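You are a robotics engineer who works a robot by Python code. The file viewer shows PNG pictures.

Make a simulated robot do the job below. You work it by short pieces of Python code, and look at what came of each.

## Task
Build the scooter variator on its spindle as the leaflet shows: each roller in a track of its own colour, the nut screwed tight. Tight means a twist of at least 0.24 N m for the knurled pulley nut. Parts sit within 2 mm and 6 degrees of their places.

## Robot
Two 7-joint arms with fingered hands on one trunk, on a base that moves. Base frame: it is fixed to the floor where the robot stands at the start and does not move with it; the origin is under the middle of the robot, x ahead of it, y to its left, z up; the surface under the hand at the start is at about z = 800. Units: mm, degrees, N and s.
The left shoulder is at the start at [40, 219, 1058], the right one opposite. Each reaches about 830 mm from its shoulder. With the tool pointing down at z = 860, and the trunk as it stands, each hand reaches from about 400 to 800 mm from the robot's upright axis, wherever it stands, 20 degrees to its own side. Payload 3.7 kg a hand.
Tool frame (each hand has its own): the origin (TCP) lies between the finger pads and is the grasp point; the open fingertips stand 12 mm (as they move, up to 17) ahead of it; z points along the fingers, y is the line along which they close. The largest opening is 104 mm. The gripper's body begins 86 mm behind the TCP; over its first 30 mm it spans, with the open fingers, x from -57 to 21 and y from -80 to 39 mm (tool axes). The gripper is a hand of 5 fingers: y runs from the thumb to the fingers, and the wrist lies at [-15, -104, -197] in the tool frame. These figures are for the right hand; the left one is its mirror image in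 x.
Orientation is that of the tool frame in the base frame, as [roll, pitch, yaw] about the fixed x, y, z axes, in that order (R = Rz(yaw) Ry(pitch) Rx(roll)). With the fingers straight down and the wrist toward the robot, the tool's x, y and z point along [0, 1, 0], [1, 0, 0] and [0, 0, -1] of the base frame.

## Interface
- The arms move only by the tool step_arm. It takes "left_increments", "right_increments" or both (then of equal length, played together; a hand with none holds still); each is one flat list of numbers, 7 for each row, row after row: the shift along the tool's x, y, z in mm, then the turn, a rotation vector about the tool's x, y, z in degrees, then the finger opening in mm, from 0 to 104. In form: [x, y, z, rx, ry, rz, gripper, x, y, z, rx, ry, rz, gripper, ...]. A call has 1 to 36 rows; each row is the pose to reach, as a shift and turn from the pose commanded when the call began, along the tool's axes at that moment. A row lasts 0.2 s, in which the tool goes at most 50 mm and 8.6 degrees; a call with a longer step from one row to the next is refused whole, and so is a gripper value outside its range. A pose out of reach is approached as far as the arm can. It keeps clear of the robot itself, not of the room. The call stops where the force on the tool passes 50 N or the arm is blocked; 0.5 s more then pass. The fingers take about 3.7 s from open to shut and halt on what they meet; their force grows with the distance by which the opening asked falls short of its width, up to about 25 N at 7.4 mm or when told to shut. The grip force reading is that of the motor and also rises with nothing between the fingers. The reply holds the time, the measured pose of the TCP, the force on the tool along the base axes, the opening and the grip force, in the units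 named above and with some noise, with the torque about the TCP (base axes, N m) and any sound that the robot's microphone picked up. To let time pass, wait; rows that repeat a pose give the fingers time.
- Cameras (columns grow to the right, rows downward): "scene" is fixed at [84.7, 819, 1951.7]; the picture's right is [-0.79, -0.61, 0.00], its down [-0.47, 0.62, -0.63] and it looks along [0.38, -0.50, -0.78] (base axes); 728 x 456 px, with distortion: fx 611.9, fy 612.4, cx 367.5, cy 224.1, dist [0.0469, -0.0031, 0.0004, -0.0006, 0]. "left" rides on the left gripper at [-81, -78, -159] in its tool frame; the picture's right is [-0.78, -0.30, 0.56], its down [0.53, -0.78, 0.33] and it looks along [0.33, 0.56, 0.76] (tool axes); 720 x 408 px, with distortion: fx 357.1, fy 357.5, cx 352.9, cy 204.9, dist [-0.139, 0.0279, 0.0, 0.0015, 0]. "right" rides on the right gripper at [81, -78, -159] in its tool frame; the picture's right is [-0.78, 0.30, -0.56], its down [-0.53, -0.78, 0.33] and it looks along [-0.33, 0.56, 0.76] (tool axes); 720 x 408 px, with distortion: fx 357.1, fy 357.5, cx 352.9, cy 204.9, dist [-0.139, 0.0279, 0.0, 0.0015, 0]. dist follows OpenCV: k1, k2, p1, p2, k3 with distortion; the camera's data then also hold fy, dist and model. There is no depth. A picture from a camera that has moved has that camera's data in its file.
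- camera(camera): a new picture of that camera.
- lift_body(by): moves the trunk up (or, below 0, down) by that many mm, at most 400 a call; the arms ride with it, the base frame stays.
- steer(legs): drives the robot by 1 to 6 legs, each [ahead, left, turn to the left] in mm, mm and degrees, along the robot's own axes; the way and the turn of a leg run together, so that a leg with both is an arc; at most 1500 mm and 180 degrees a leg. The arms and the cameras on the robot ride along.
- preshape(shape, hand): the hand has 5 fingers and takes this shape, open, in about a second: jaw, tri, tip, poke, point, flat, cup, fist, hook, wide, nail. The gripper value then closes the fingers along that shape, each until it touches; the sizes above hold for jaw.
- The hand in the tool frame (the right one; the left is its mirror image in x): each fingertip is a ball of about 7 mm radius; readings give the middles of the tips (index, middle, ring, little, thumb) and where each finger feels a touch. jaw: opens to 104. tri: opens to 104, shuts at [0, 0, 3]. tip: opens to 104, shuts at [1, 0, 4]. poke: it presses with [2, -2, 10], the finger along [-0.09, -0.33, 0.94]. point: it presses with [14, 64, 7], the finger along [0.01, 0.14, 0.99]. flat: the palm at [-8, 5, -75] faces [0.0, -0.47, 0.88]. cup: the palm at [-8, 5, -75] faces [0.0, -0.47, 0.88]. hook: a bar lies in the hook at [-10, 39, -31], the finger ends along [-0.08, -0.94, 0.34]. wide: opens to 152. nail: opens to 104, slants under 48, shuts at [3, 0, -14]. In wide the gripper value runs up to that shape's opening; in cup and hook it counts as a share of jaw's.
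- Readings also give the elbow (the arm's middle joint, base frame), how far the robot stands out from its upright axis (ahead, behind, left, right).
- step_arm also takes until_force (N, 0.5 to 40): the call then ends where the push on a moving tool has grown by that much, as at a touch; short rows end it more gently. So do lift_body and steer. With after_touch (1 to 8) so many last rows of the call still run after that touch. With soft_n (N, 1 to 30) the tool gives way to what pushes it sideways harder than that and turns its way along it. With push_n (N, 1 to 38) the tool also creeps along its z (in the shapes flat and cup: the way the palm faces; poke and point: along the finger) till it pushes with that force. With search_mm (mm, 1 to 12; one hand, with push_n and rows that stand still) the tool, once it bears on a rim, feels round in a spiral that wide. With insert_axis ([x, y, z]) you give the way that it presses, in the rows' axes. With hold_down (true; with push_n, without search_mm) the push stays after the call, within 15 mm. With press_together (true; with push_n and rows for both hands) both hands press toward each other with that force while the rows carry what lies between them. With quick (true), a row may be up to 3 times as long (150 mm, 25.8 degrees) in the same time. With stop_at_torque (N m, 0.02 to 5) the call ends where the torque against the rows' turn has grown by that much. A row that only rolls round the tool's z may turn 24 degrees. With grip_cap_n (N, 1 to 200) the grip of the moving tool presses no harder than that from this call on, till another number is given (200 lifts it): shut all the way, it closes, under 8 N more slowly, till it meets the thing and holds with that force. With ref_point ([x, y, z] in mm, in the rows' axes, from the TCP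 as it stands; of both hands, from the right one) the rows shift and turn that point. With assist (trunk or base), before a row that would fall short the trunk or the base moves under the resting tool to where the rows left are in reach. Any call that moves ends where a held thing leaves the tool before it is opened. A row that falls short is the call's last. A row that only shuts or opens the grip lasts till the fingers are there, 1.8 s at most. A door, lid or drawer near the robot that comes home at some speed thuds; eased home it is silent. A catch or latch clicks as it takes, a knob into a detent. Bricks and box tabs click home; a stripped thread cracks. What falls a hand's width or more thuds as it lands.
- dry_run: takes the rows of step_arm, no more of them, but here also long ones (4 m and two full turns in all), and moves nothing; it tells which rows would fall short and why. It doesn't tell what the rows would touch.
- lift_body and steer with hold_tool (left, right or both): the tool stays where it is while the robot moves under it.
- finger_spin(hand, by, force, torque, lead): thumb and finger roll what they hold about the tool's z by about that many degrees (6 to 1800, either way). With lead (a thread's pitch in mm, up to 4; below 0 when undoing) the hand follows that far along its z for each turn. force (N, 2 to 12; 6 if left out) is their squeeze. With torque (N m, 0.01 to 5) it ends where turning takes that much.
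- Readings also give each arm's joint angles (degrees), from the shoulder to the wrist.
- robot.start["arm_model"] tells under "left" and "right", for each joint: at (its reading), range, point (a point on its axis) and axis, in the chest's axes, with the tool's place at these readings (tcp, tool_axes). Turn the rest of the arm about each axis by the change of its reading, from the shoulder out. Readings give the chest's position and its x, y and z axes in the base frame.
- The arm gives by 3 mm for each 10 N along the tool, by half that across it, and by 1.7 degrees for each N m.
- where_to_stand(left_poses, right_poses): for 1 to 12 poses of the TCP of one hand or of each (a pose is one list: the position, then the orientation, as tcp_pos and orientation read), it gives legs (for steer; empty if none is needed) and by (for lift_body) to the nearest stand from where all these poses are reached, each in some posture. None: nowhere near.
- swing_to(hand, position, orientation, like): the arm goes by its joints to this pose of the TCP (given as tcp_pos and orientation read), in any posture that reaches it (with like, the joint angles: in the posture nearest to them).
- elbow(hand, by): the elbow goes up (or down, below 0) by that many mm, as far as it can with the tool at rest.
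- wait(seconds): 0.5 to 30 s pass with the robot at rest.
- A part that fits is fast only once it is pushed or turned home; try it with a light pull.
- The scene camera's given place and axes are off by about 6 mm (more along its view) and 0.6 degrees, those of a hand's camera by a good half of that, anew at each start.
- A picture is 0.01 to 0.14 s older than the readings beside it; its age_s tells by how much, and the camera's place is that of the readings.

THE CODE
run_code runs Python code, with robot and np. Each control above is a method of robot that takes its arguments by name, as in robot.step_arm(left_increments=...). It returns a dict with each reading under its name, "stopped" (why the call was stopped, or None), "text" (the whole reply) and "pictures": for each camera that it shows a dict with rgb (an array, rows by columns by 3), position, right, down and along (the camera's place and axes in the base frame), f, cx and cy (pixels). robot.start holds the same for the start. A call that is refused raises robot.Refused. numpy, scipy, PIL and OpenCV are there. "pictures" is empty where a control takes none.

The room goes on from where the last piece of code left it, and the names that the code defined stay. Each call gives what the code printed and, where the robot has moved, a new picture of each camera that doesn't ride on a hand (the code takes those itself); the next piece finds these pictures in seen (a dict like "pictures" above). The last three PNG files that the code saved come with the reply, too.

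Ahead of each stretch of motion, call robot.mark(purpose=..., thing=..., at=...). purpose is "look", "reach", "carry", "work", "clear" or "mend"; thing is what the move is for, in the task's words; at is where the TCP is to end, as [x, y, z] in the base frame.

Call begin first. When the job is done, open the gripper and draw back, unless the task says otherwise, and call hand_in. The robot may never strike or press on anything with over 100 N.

Request:
begin()

```text
The code runs in /workdir/runs/start0.
clock: 0.0
left_tcp_pos: [324.0, 363.8, 1157.3]
left_orientation: [180.0, 0.1, 90.1]
left_ft_force: [-0.9, -1.1, -0.3]
left_ft_torque: [0.02, -0.05, 0.02]
left_width: 103.9
left_grasp_force: 0.1
left_shape: jaw
left_fingertips: [[-6.6, 58.5, 2.6], [11.3, 58.8, 4.0], [27.3, 59.8, 0.9], [43.0, 57.7, -19.0], [0.4, -58.9, 2.2]]
left_joint angles: [21.3, 115.7, 24.1, 110.2, 115.4, -87.6, 28.6]
left_elbow: [4.4, 500.2, 1200.9]
right_tcp_pos: [425.2, 19.8, 1080.1]
right_orientation: [-179.8, 0.1, 90.0]
right_ft_force: [-0.7, 0.6, 0.2]
right_ft_torque: [0.01, 0.02, 0.01]
right_width: 103.8
right_grasp_force: 0.0
right_shape: jaw
right_fingertips: [[6.2, 57.5, 2.1], [-11.5, 59.0, 4.0], [-27.9, 58.9, 0.7], [-43.1, 57.2, -19.0], [0.2, -59.0, 1.7]]
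right_joint angles: [115.4, 14.3, -75.3, 100.7, -99.0, 103.5, -96.0]
right_elbow: [317.6, -280.9, 1197.2]
trunk travel left (down, up): [-295.0, 176.0]
robot x, y, heading: [-0.5, -1.2, 0.2]
stands out: [501.0, 401.0, 580.0, 336.0]
chest position: [2.3, 2.5, 1057.0]
chest axes: [[1.0, 0.0, -0.0005], [0.0, 1.0, -0.0017], [0.0005, 0.0017, 1.0]]
at 0 s; pictures: scene
```

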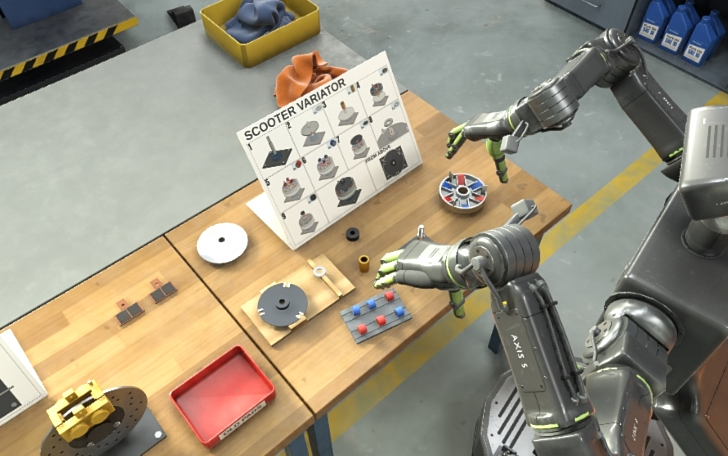

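```python
from PIL import Image
import cv2, json
print(robot.start.keys())
print(robot.start["arm_model"])
pics={}
for c in ["scene","left","right"]:
    r=robot.camera(camera=c)
    p=r["pictures"][c]; pics[c]=p
    print(c,{k:v for k,v in p.items() if k!='rgb'})
    Image.fromarray(p['rgb']).resize((p['rgb'].shape[1]*2,p['rgb'].shape[0]*2),Image.LANCZOS).save(f"{c}0.png")
```

```text
dict_keys(['stopped', 'text', 'clock', 'left_tcp_pos', 'left_orientation', 'left_ft_force', 'left_ft_torque', 'left_width', 'left_grasp_force', 'left_shape', 'left_fingertips', 'left_joint angles', 'left_elbow', 'right_tcp_pos', 'right_orientation', 'right_ft_force', 'right_ft_torque', 'right_width', 'right_grasp_force', 'right_shape', 'right_fingertips', 'right_joint angles', 'right_elbow', 'trunk travel left (down, up)', 'robot x, y, heading', 'stands out', 'chest position', 'chest axes', 'pictures', 'arm_model'])
{'left': {'at': [21.32, 115.71, 24.15, 110.21, 115.42, -87.57, 28.55], 'range': [[-66.0, 170.0], [-23.0, 147.0], [-147.0, 147.0], [2.0, 144.0], [-164.0, 164.0], [-115.0, 115.0], [-172.0, 172.0]], 'point': [[39.5, 148.8, 0.9], [39.5, 217.3, 1.0], [24.4, 303.0, 39.6], [3.7, 499.3, 143.2], [73.7, 470.1, 201.7], [218.3, 374.8, 299.9], [251.4, 374.9, 256.0]], 'axis': [[0.0, -1.0, -0.0017], [0.9314, -0.0006, 0.3641], [0.158, -0.9003, -0.4057], [0.6803, 0.397, -0.6161], [-0.7262, 0.4787, -0.4935], [-0.3815, -0.8777, -0.29], [-0.6022, -0.002, 0.7983]], 'slides': [False, False, False, False, False, False, False], 'tcp': [322.8, 360.3, 102.7], 'tool_axes': [[-0.0001, 1.0, 0.0025], [1.0, 0.0001, 0.0005], [0.0005, 0.0025, -1.0]]}, 'right': {'at': [115.42, 14.27, -75.26, 100.71, -99.05, 103.53, -96.05], 'range': [[-66.0, 170.0], [-23.0, 147.0], [-147.0, 147.0], [2.0, 144.0], [-164.0, 164.0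], [-115.0, 115.0], [-172.0, 172.0]], 'point': [[39.5, -152.5, 0.3], [39.5, -221.0, 0.2], [122.7, -244.5, 39.8], [319.2, -280.6, 138.9], [331.3, -191.5, 171.8], [319.6, 0.9, 221.7], [352.7, 1.0, 177.8]], 'axis': [[0.0, -1.0, -0.0017], [0.4298, 0.0016, -0.9029], [0.8751, -0.2472, 0.4161], [-0.4722, -0.248, 0.8459], [-0.0585, 0.9663, 0.2506], [-0.7943, 0.107, -0.598], [0.6016, 0.0015, -0.7988]], 'slides': [False, False, False, False, False, False, False], 'tcp': [424.0, 16.3, 24.4], 'tool_axes': [[0.0004, 1.0, 0.0022], [1.0, -0.0004, -0.0003], [-0.0003, 0.0022, -1.0]]}}
scene {'position': array([  84.7,  819. , 1951.7]), 'right': array([-0.7943, -0.6076,  0.    ]), 'down': array([-0.4735,  0.619 , -0.6266]), 'along': array([ 0.3807, -0.4977, -0.7793]), 'f': 611.9, 'cx': 367.5, 'cy': 224.1, 'fy': 612.4, 'dist': array([ 0.0469, -0.0031,  0.0004, -0.0006,  0.    ]), 'model': 'radial', 'age_s': 0.083}
left {'position': array([ 245.6,  281.8, 1316.9]), 'right': array([-0.2973, -0.7772, -0.5546]), 'down': array([-0.7762,  0.5349, -0.3336]), 'along': array([ 0.556 ,  0.3314, -0.7623]), 'f': 357.1, 'cx': 352.9, 'cy': 204.9, 'fy': 357.5, 'dist': array([-0.139 ,  0.0279,  0.    ,  0.0015,  0.    ]), 'model': 'radial', 'age_s': 0.023}
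right {'position': array([ 346.3,  101.9, 1239.6]), 'right': array([ 0.2968, -0.7752,  0.5576]), 'down': array([-0.7779, -0.5349, -0.3296]), 'along': array([ 0.5539, -0.3359, -0.7619]), 'f': 357.1, 'cx': 352.9, 'cy': 204.9, 'fy': 357.5, 'dist': array([-0.139 ,  0.0279,  0.    ,  0.0015,  0.    ]), 'model': 'radial', 'age_s': 0.047}
at 0 s; pictures: scene0.png, left0.png, right0.png
```

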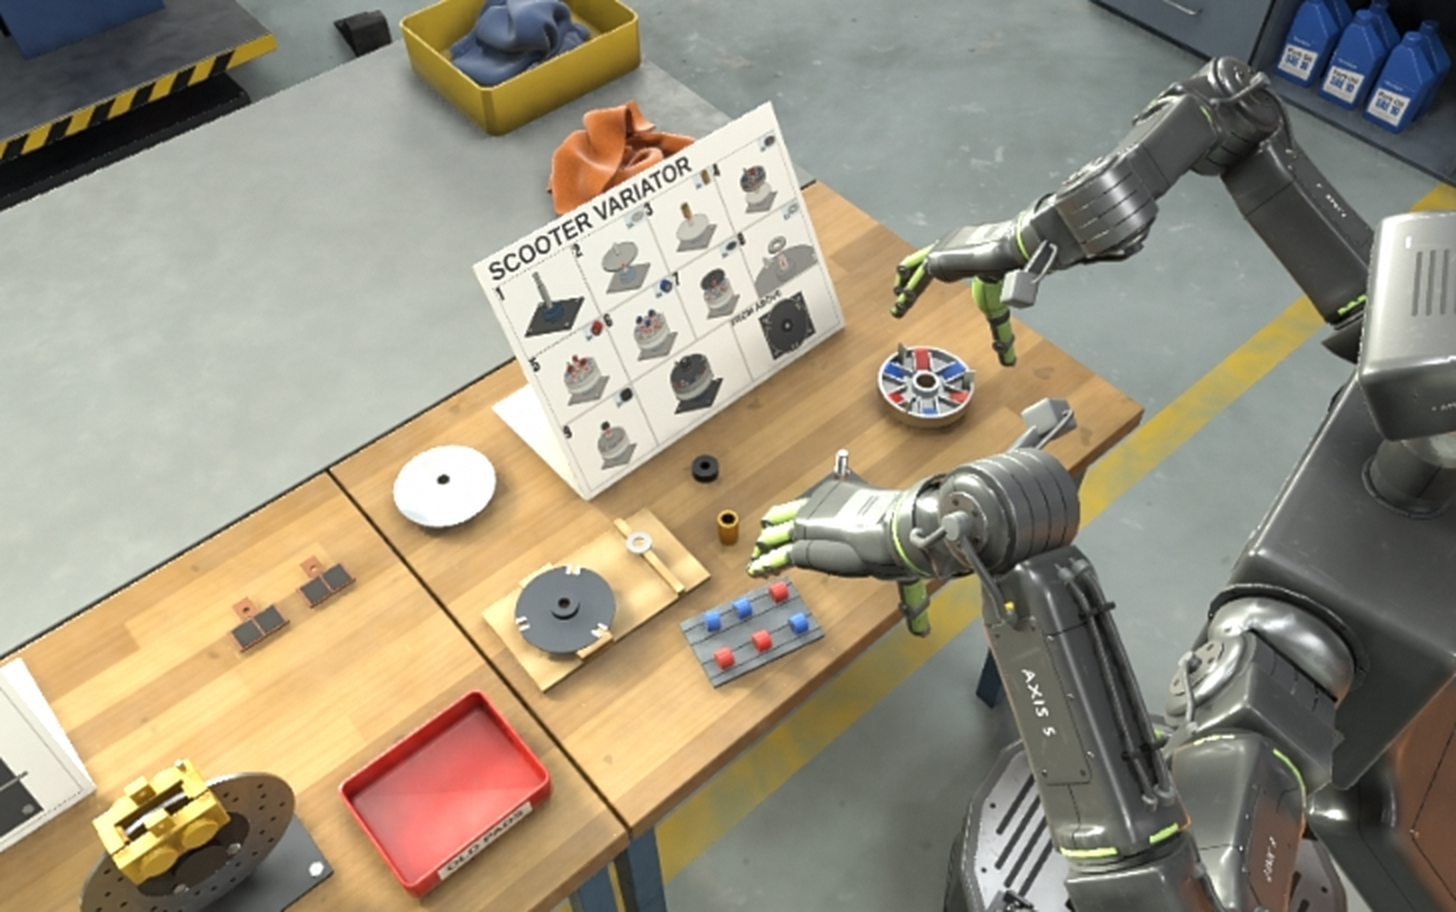

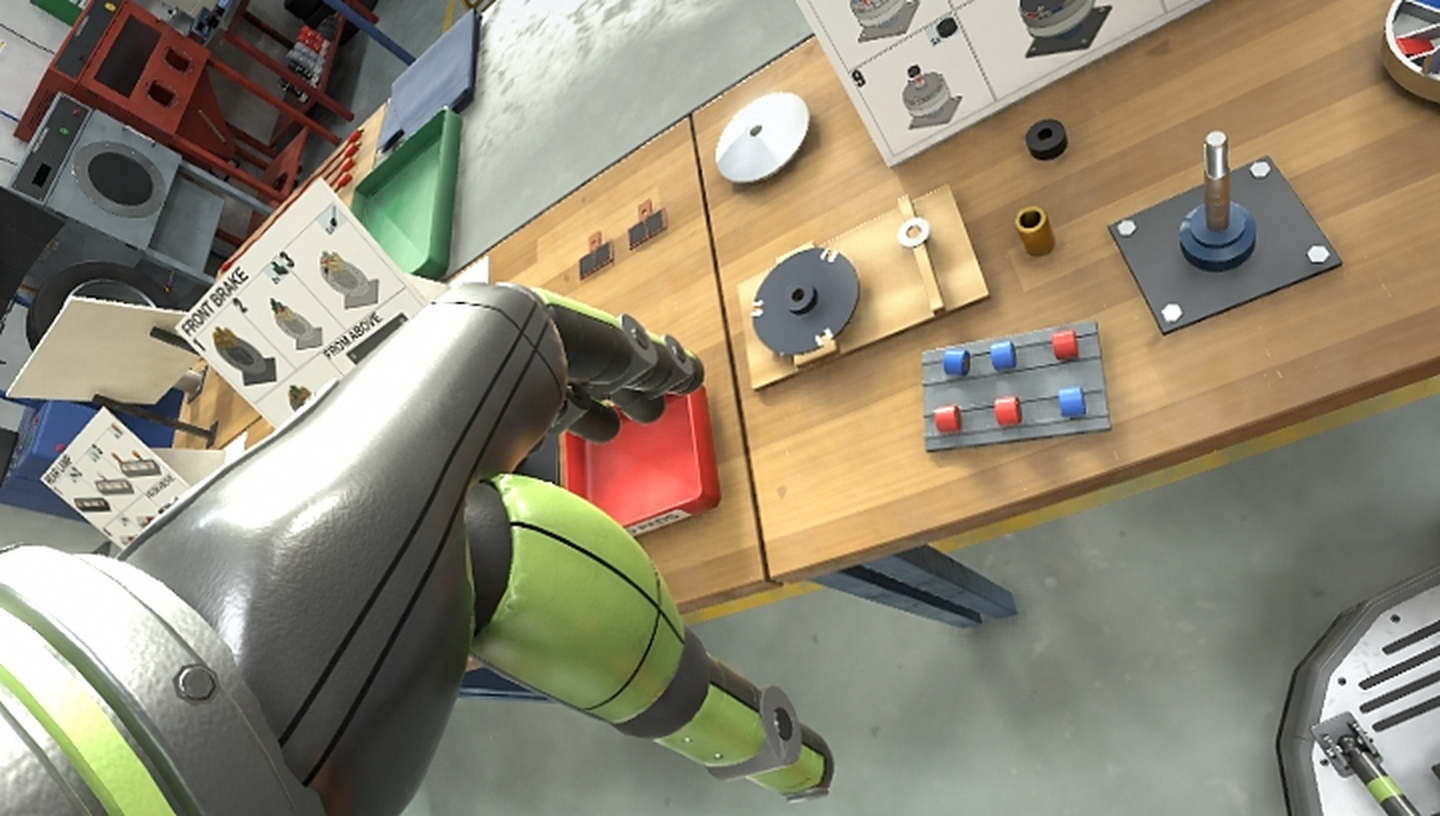

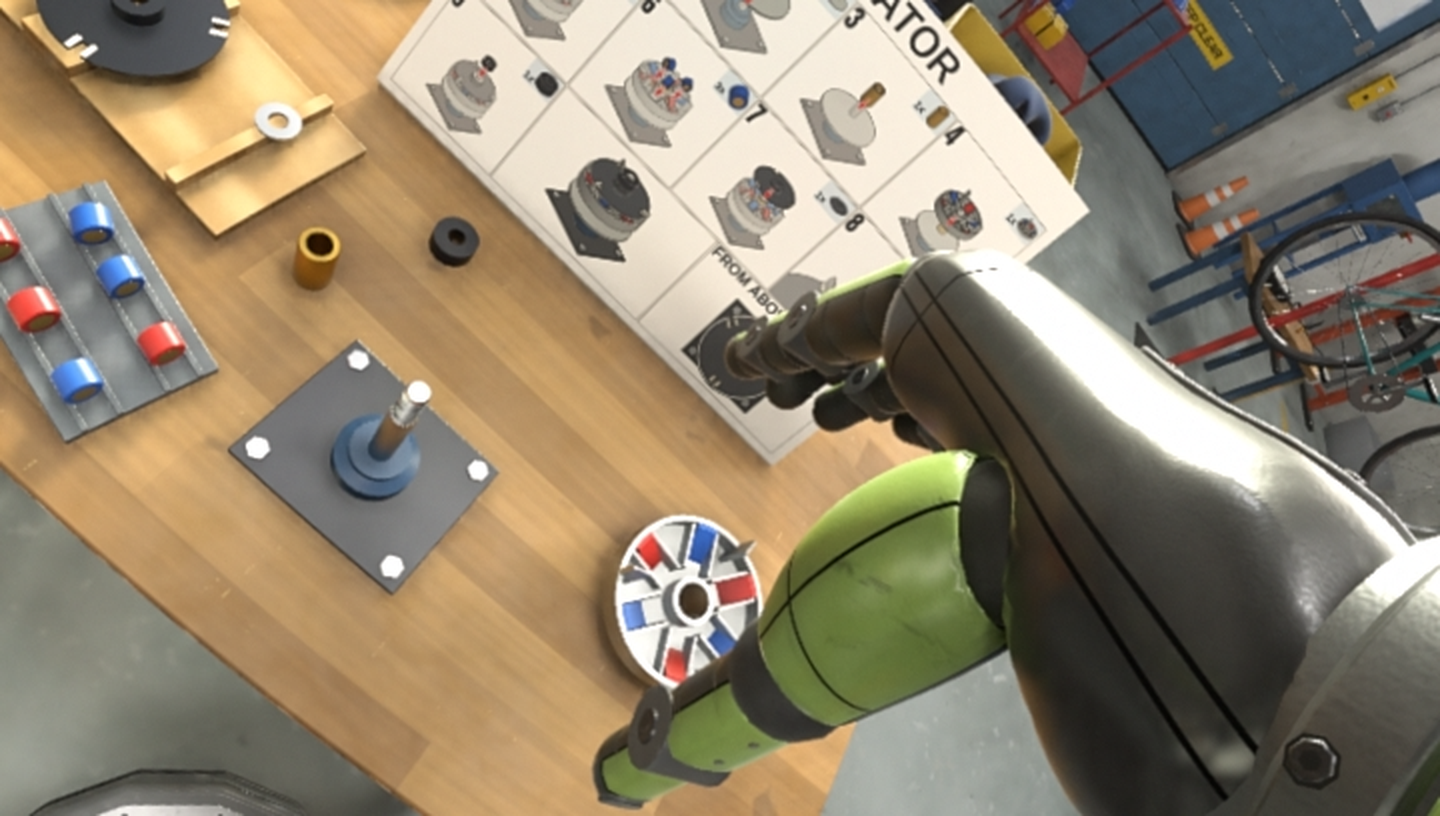

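```python
from scipy.spatial.transform import Rotation as Rot
from scipy.optimize import least_squares
def snap(c,n=4):
    ims=[];ps=[]
    for i in range(n):
        r=robot.camera(camera=c); p=r["pictures"][c]; ims.append(p['rgb'].astype(float)); ps.append(p)
    p=dict(p); p['rgb']=np.clip(np.mean(ims,0),0,255).astype(np.uint8)
    for k in ['position','right','down','along']:
        p[k]=np.mean([q[k] for q in ps],0)
    return p
def Kof(p): return np.array([[p['f'],0,p['cx']],[0,p['fy'],p['cy']],[0,0,1.]])
def Rc(p): return np.array([p['right'],p['down'],p['along']])
def ray(p,uv):
    x=cv2.undistortPointsIter(np.array([[uv]],float),Kof(p),np.array(p['dist'],float),None,None,(3,100,1e-9))[0,0]
    d=Rc(p).T@np.array([x[0],x[1],1.]); return d/np.linalg.norm(d)
def onz(p,uv,z):
    d=ray(p,uv); o=np.array(p['position']); return o+d*(z-o[2])/d[2]
def proj(p,P):
    P=np.atleast_2d(np.array(P,float)); q=(P-p['position'])@Rc(p).T
    x=q[:,0]/q[:,2]; y=q[:,1]/q[:,2]; k1,k2,p1,p2,k3=p['dist']; r2=x*x+y*y
    s=1+k1*r2+k2*r2*r2+k3*r2**3
    xd=x*s+2*p1*x*y+p2*(r2+2*x*x); yd=y*s+p1*(r2+2*y*y)+2*p2*x*y
    return np.stack([p['f']*xd+p['cx'],p['fy']*yd+p['cy']],1)
def tri(obs):
    A=np.zeros((3,3));b=np.zeros(3)
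    for p,uv in obs:
        d=ray(p,uv);M=np.eye(3)-np.outer(d,d);A+=M;b+=M@p['position']
    P=np.linalg.solve(A,b)
    return P,[np.round(proj(p,P)[0]-uv,1) for p,uv in obs]
def crop(p,x0,y0,x1,y1,s,name,grid=True):
    im=p['rgb'][y0:y1,x0:x1]
    im=cv2.resize(im,None,fx=s,fy=s,interpolation=cv2.INTER_CUBIC).copy()
    if grid:
        st=10 if s>=6 else 20
        for x in range((x0//st+1)*st,x1,st):
            X=int((x-x0+.5)*s); cv2.line(im,(X,0),(X,8),(0,255,0),1); cv2.putText(im,str(x),(X-12,20),0,0.4,(0,255,0),1)
        for y in range((y0//st+1)*st,y1,st):
            Y=int((y-y0+.5)*s); cv2.line(im,(0,Y),(8,Y),(0,255,0),1); cv2.putText(im,str(y),(10,Y+4),0,0.4,(0,255,0),1)
    if name: Image.fromarray(im).save(name)
    return im
S0=snap('scene',8);L0=snap('left',8);R0=snap('right',8)
src=np.float32([[473/2,261/2],[771/2,101/2],[845/2,327/2],[587/2,498/2]])
dst=np.float32([[0,0],[1400,0],[1400,1100],[0,1100]])
H=cv2.getPerspectiveTransform(src,dst)
Image.fromarray(cv2.warpPerspective(S0['rgb'],H,(1400,1100),flags=cv2.INTER_CUBIC)).save('a.png')
print(tri([(S0,(587/2,498/2)),(L0,(891/2,166/2)),(R0,(379/2,78/2))]))
print(tri([(S0,(845/2,327/2)),(R0,(771/2,463/2))]))
print(tri([(S0,(771/2,101/2)),(R0,(1088/2,209/2))]))
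```

```text
(array([733.5081905 , 248.67994335, 807.8634381 ]), [array([ 1.3, -0.6]), array([-4.9, -0.1]), array([0.9, 4.5])])
(array([ 653.34291701, -160.27894443,  807.22619924]), [array([-0. , -0.2]), array([-0.3,  0.1])])
(array([ 803.68260202, -192.63455239, 1070.36865841]), [array([ 0.2, -0.3]), array([-0.7, -0.2])])
at 0 s; pictures: a.png
```

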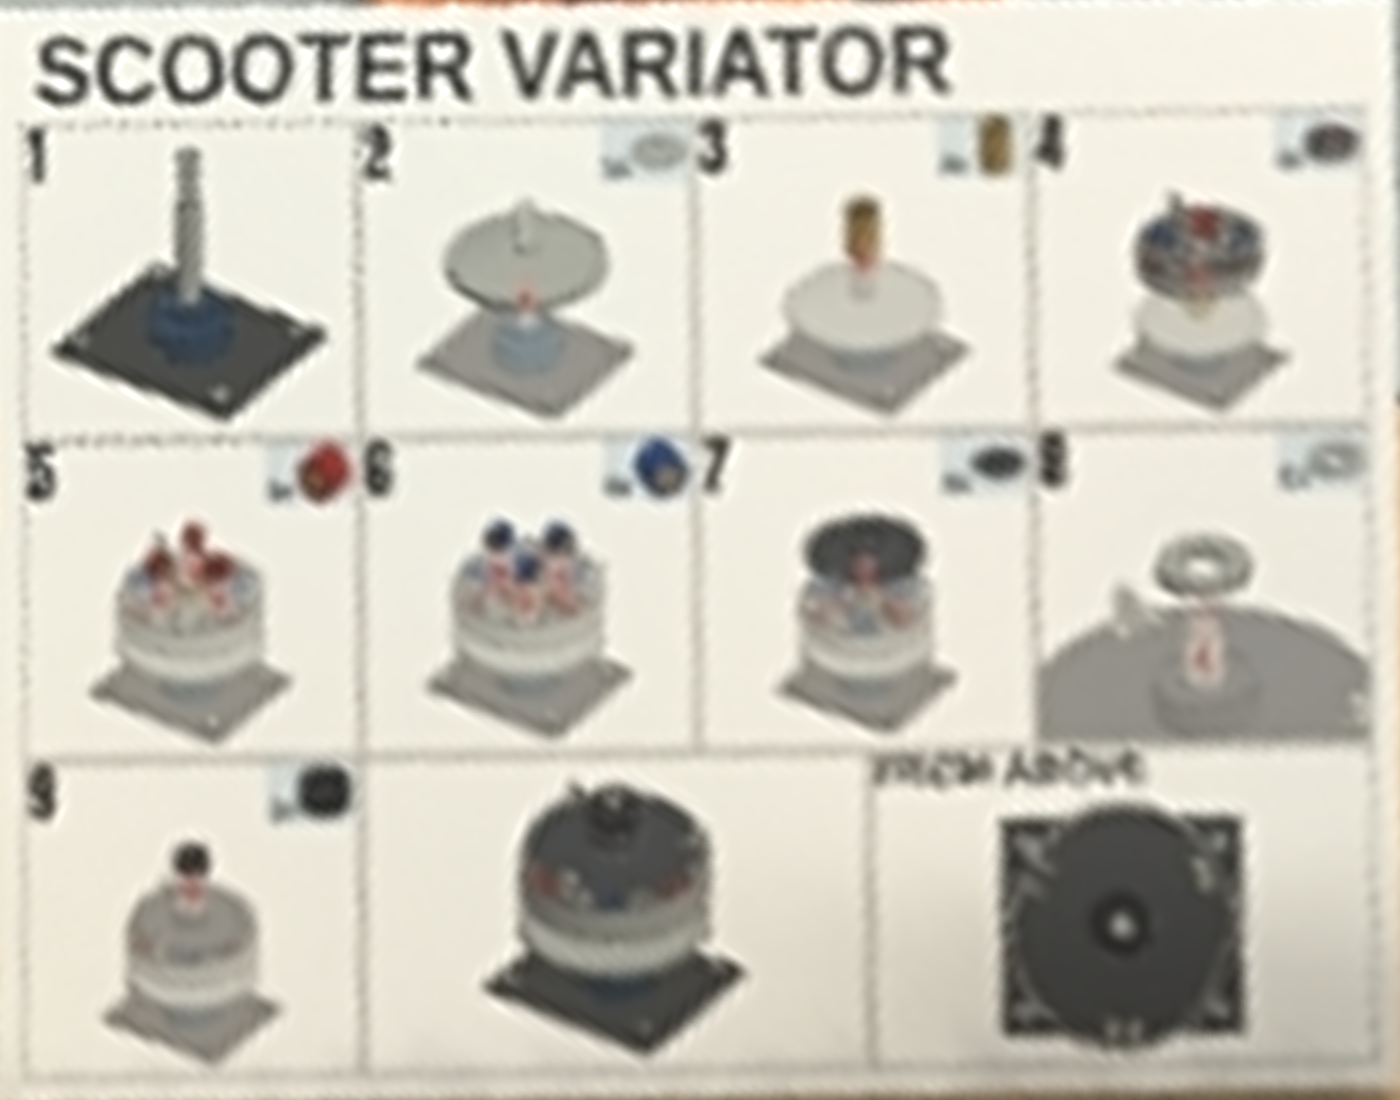

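```python
A=np.array([733.5,248.7,807.9]);B=np.array([653.3,-160.3,807.2]);C=np.array([803.7,-192.6,1070.4])
def rect(p,O,U,V,w,h):
    u,v=np.meshgrid((np.arange(w)+.5)/w,(np.arange(h)+.5)/h)
    P=O+u.reshape(-1,1)*U+v.reshape(-1,1)*V
    q=proj(p,P).astype(np.float32).reshape(h,w,2)
    return cv2.remap(p['rgb'],q[...,0],q[...,1],cv2.INTER_CUBIC)
Image.fromarray(rect(R0,A+C-B,B-A,B-C,1400,1020)).save('a.png')
crop(R0,290,245,400,355,9,'b.png')
crop(S0,425,160,500,225,14,'c.png')
```

```text
at 0 s; pictures: a.png, b.png, c.png
```

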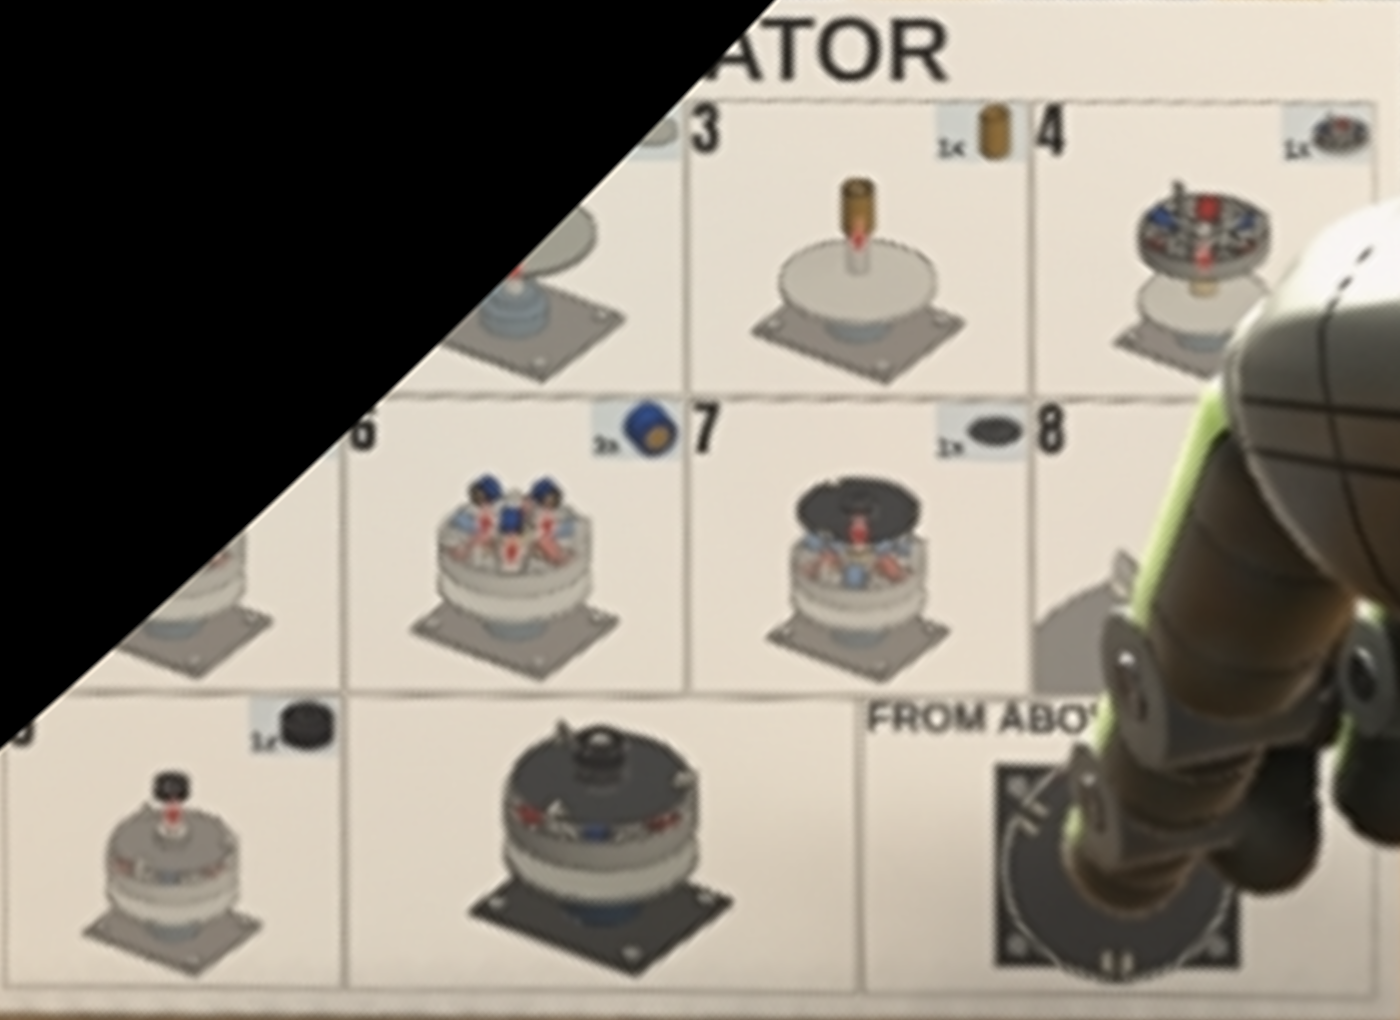

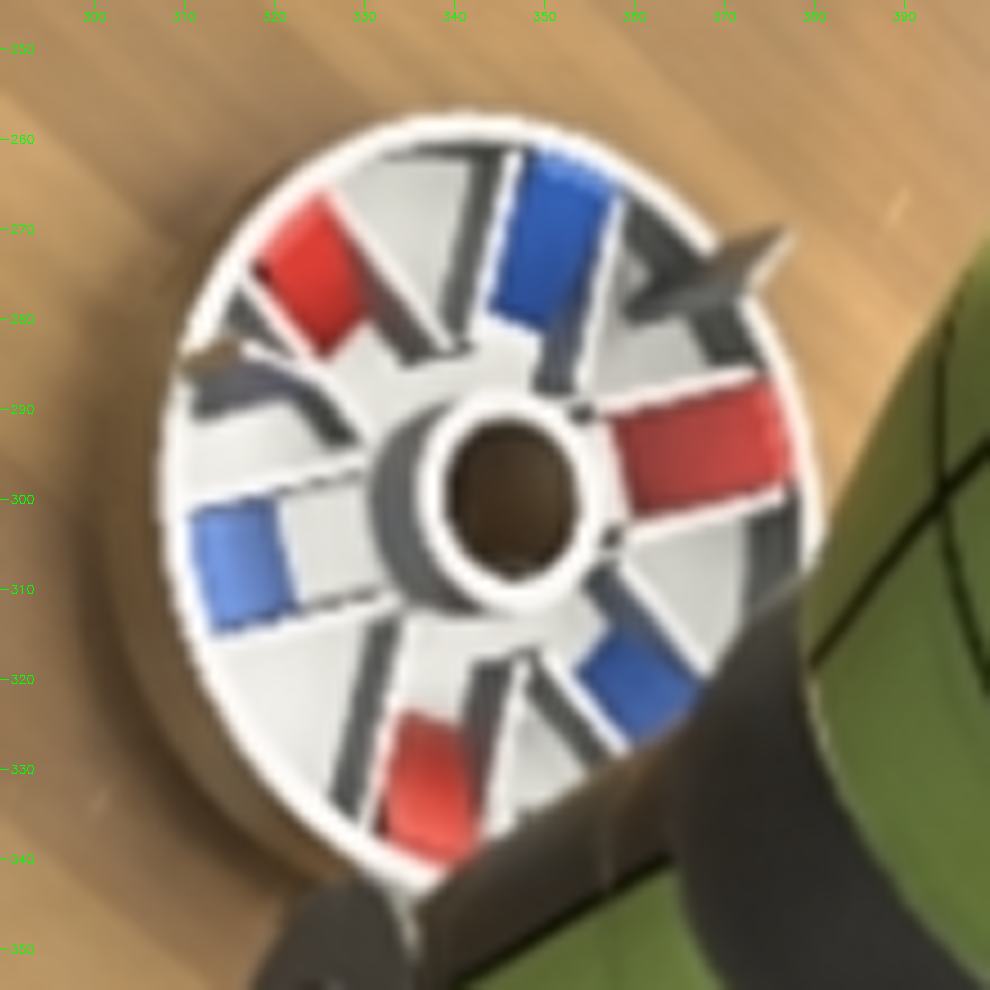

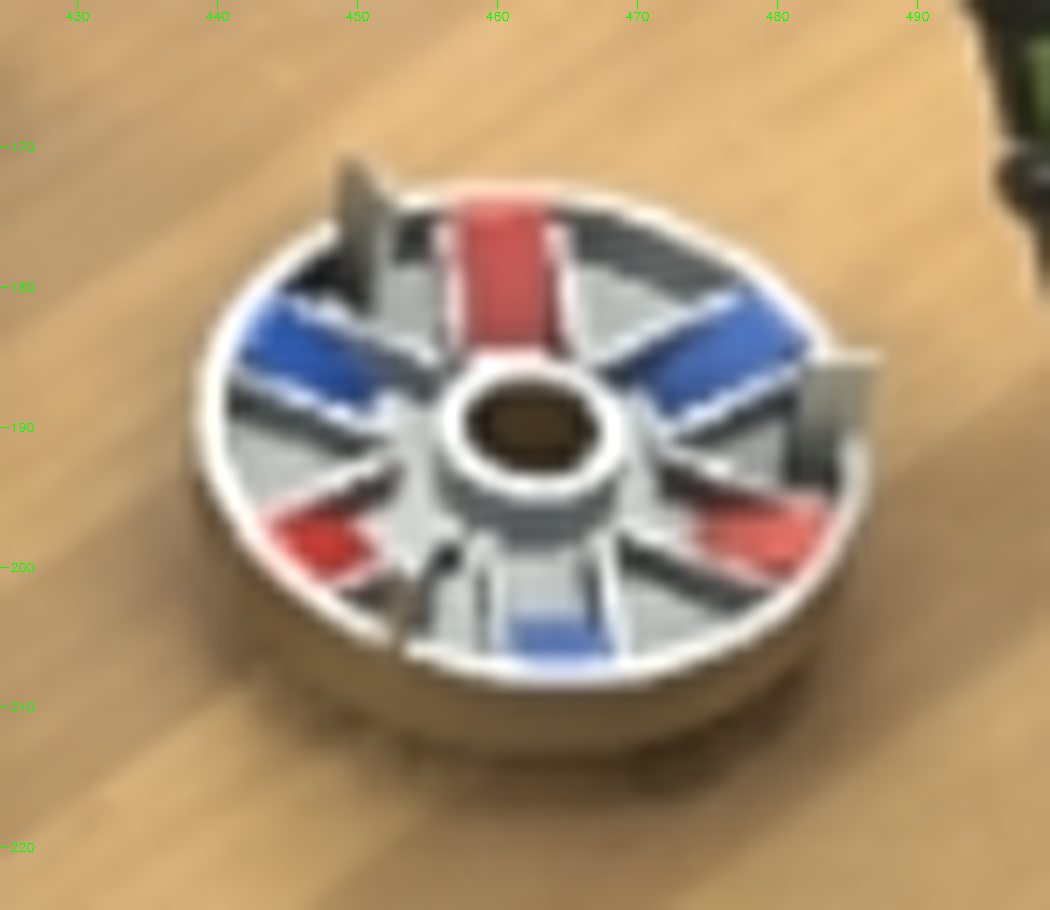

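```python
crop(R0,0,0,260,230,5,'a.png')
crop(L0,340,30,560,240,6,'b.png')
crop(S0,190,210,430,355,6,'c.png')
```

```text
at 0 s; pictures: a.png, b.png, c.png
```

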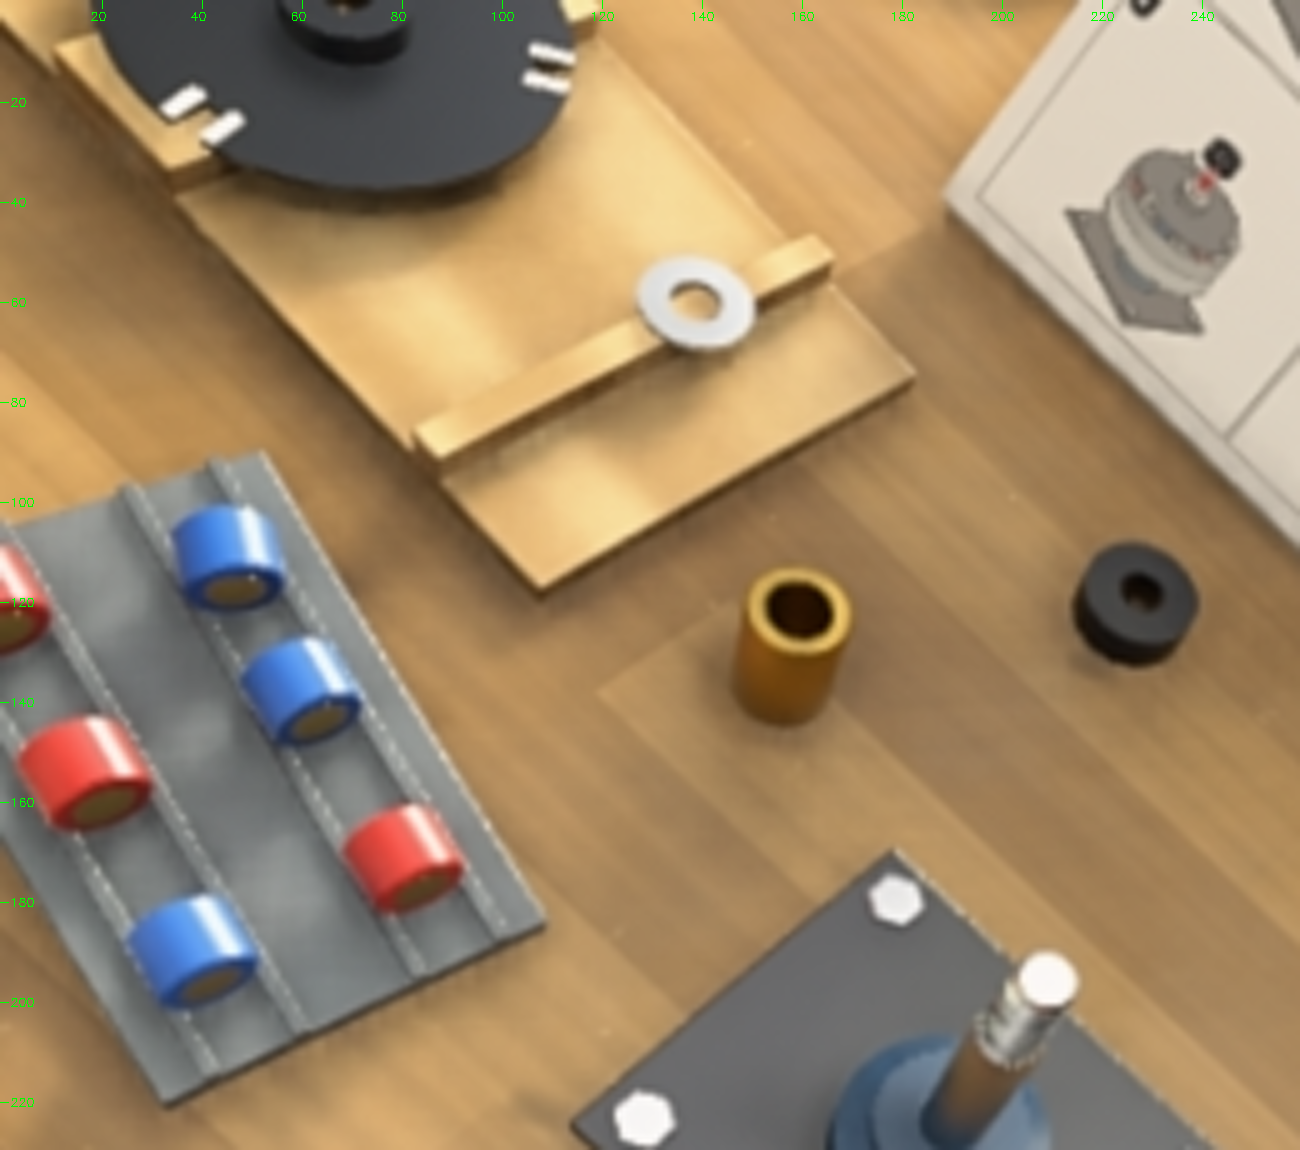

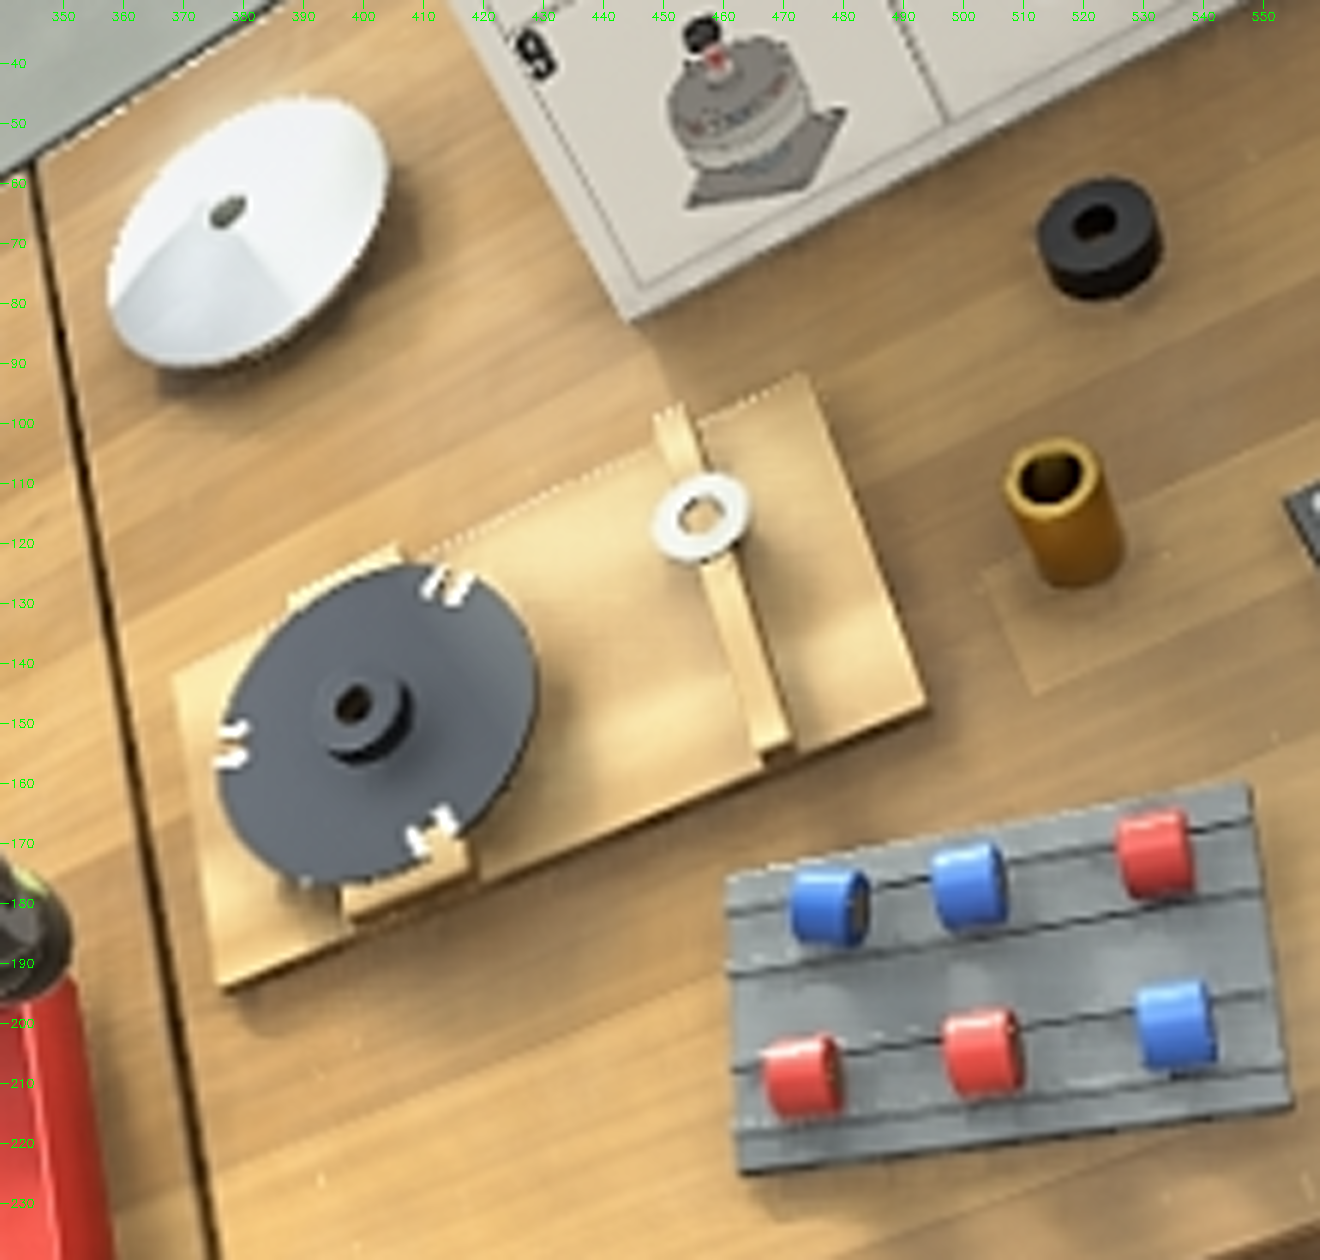

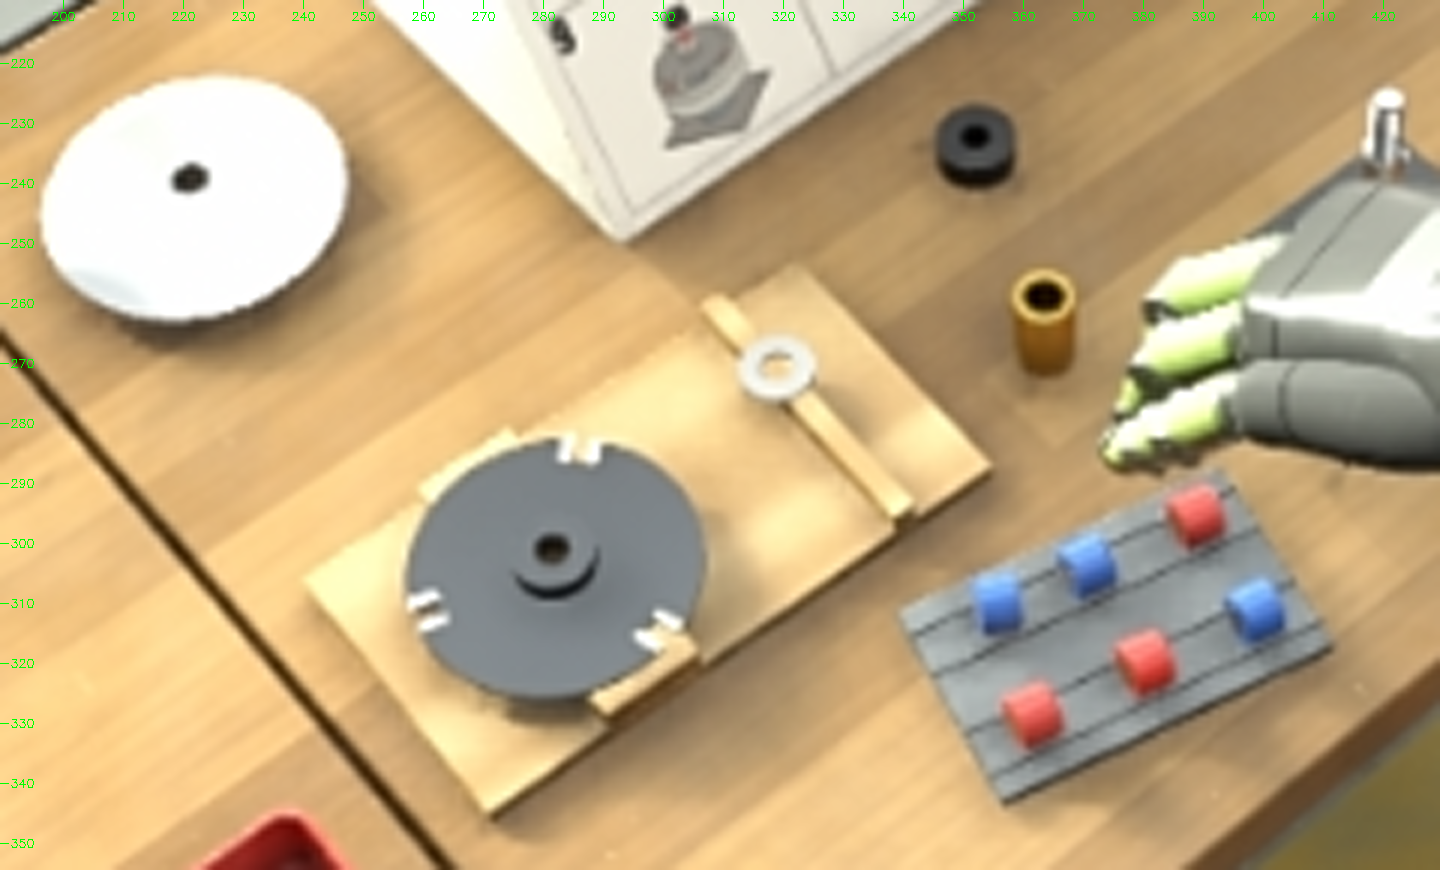

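```python
crop(R0,105,160,260,305,7,'a.png')
crop(L0,545,55,680,175,8,'b.png')
crop(S0,335,215,440,285,10,'c.png')
```

```text
at 0 s; pictures: a.png, b.png, c.png
```

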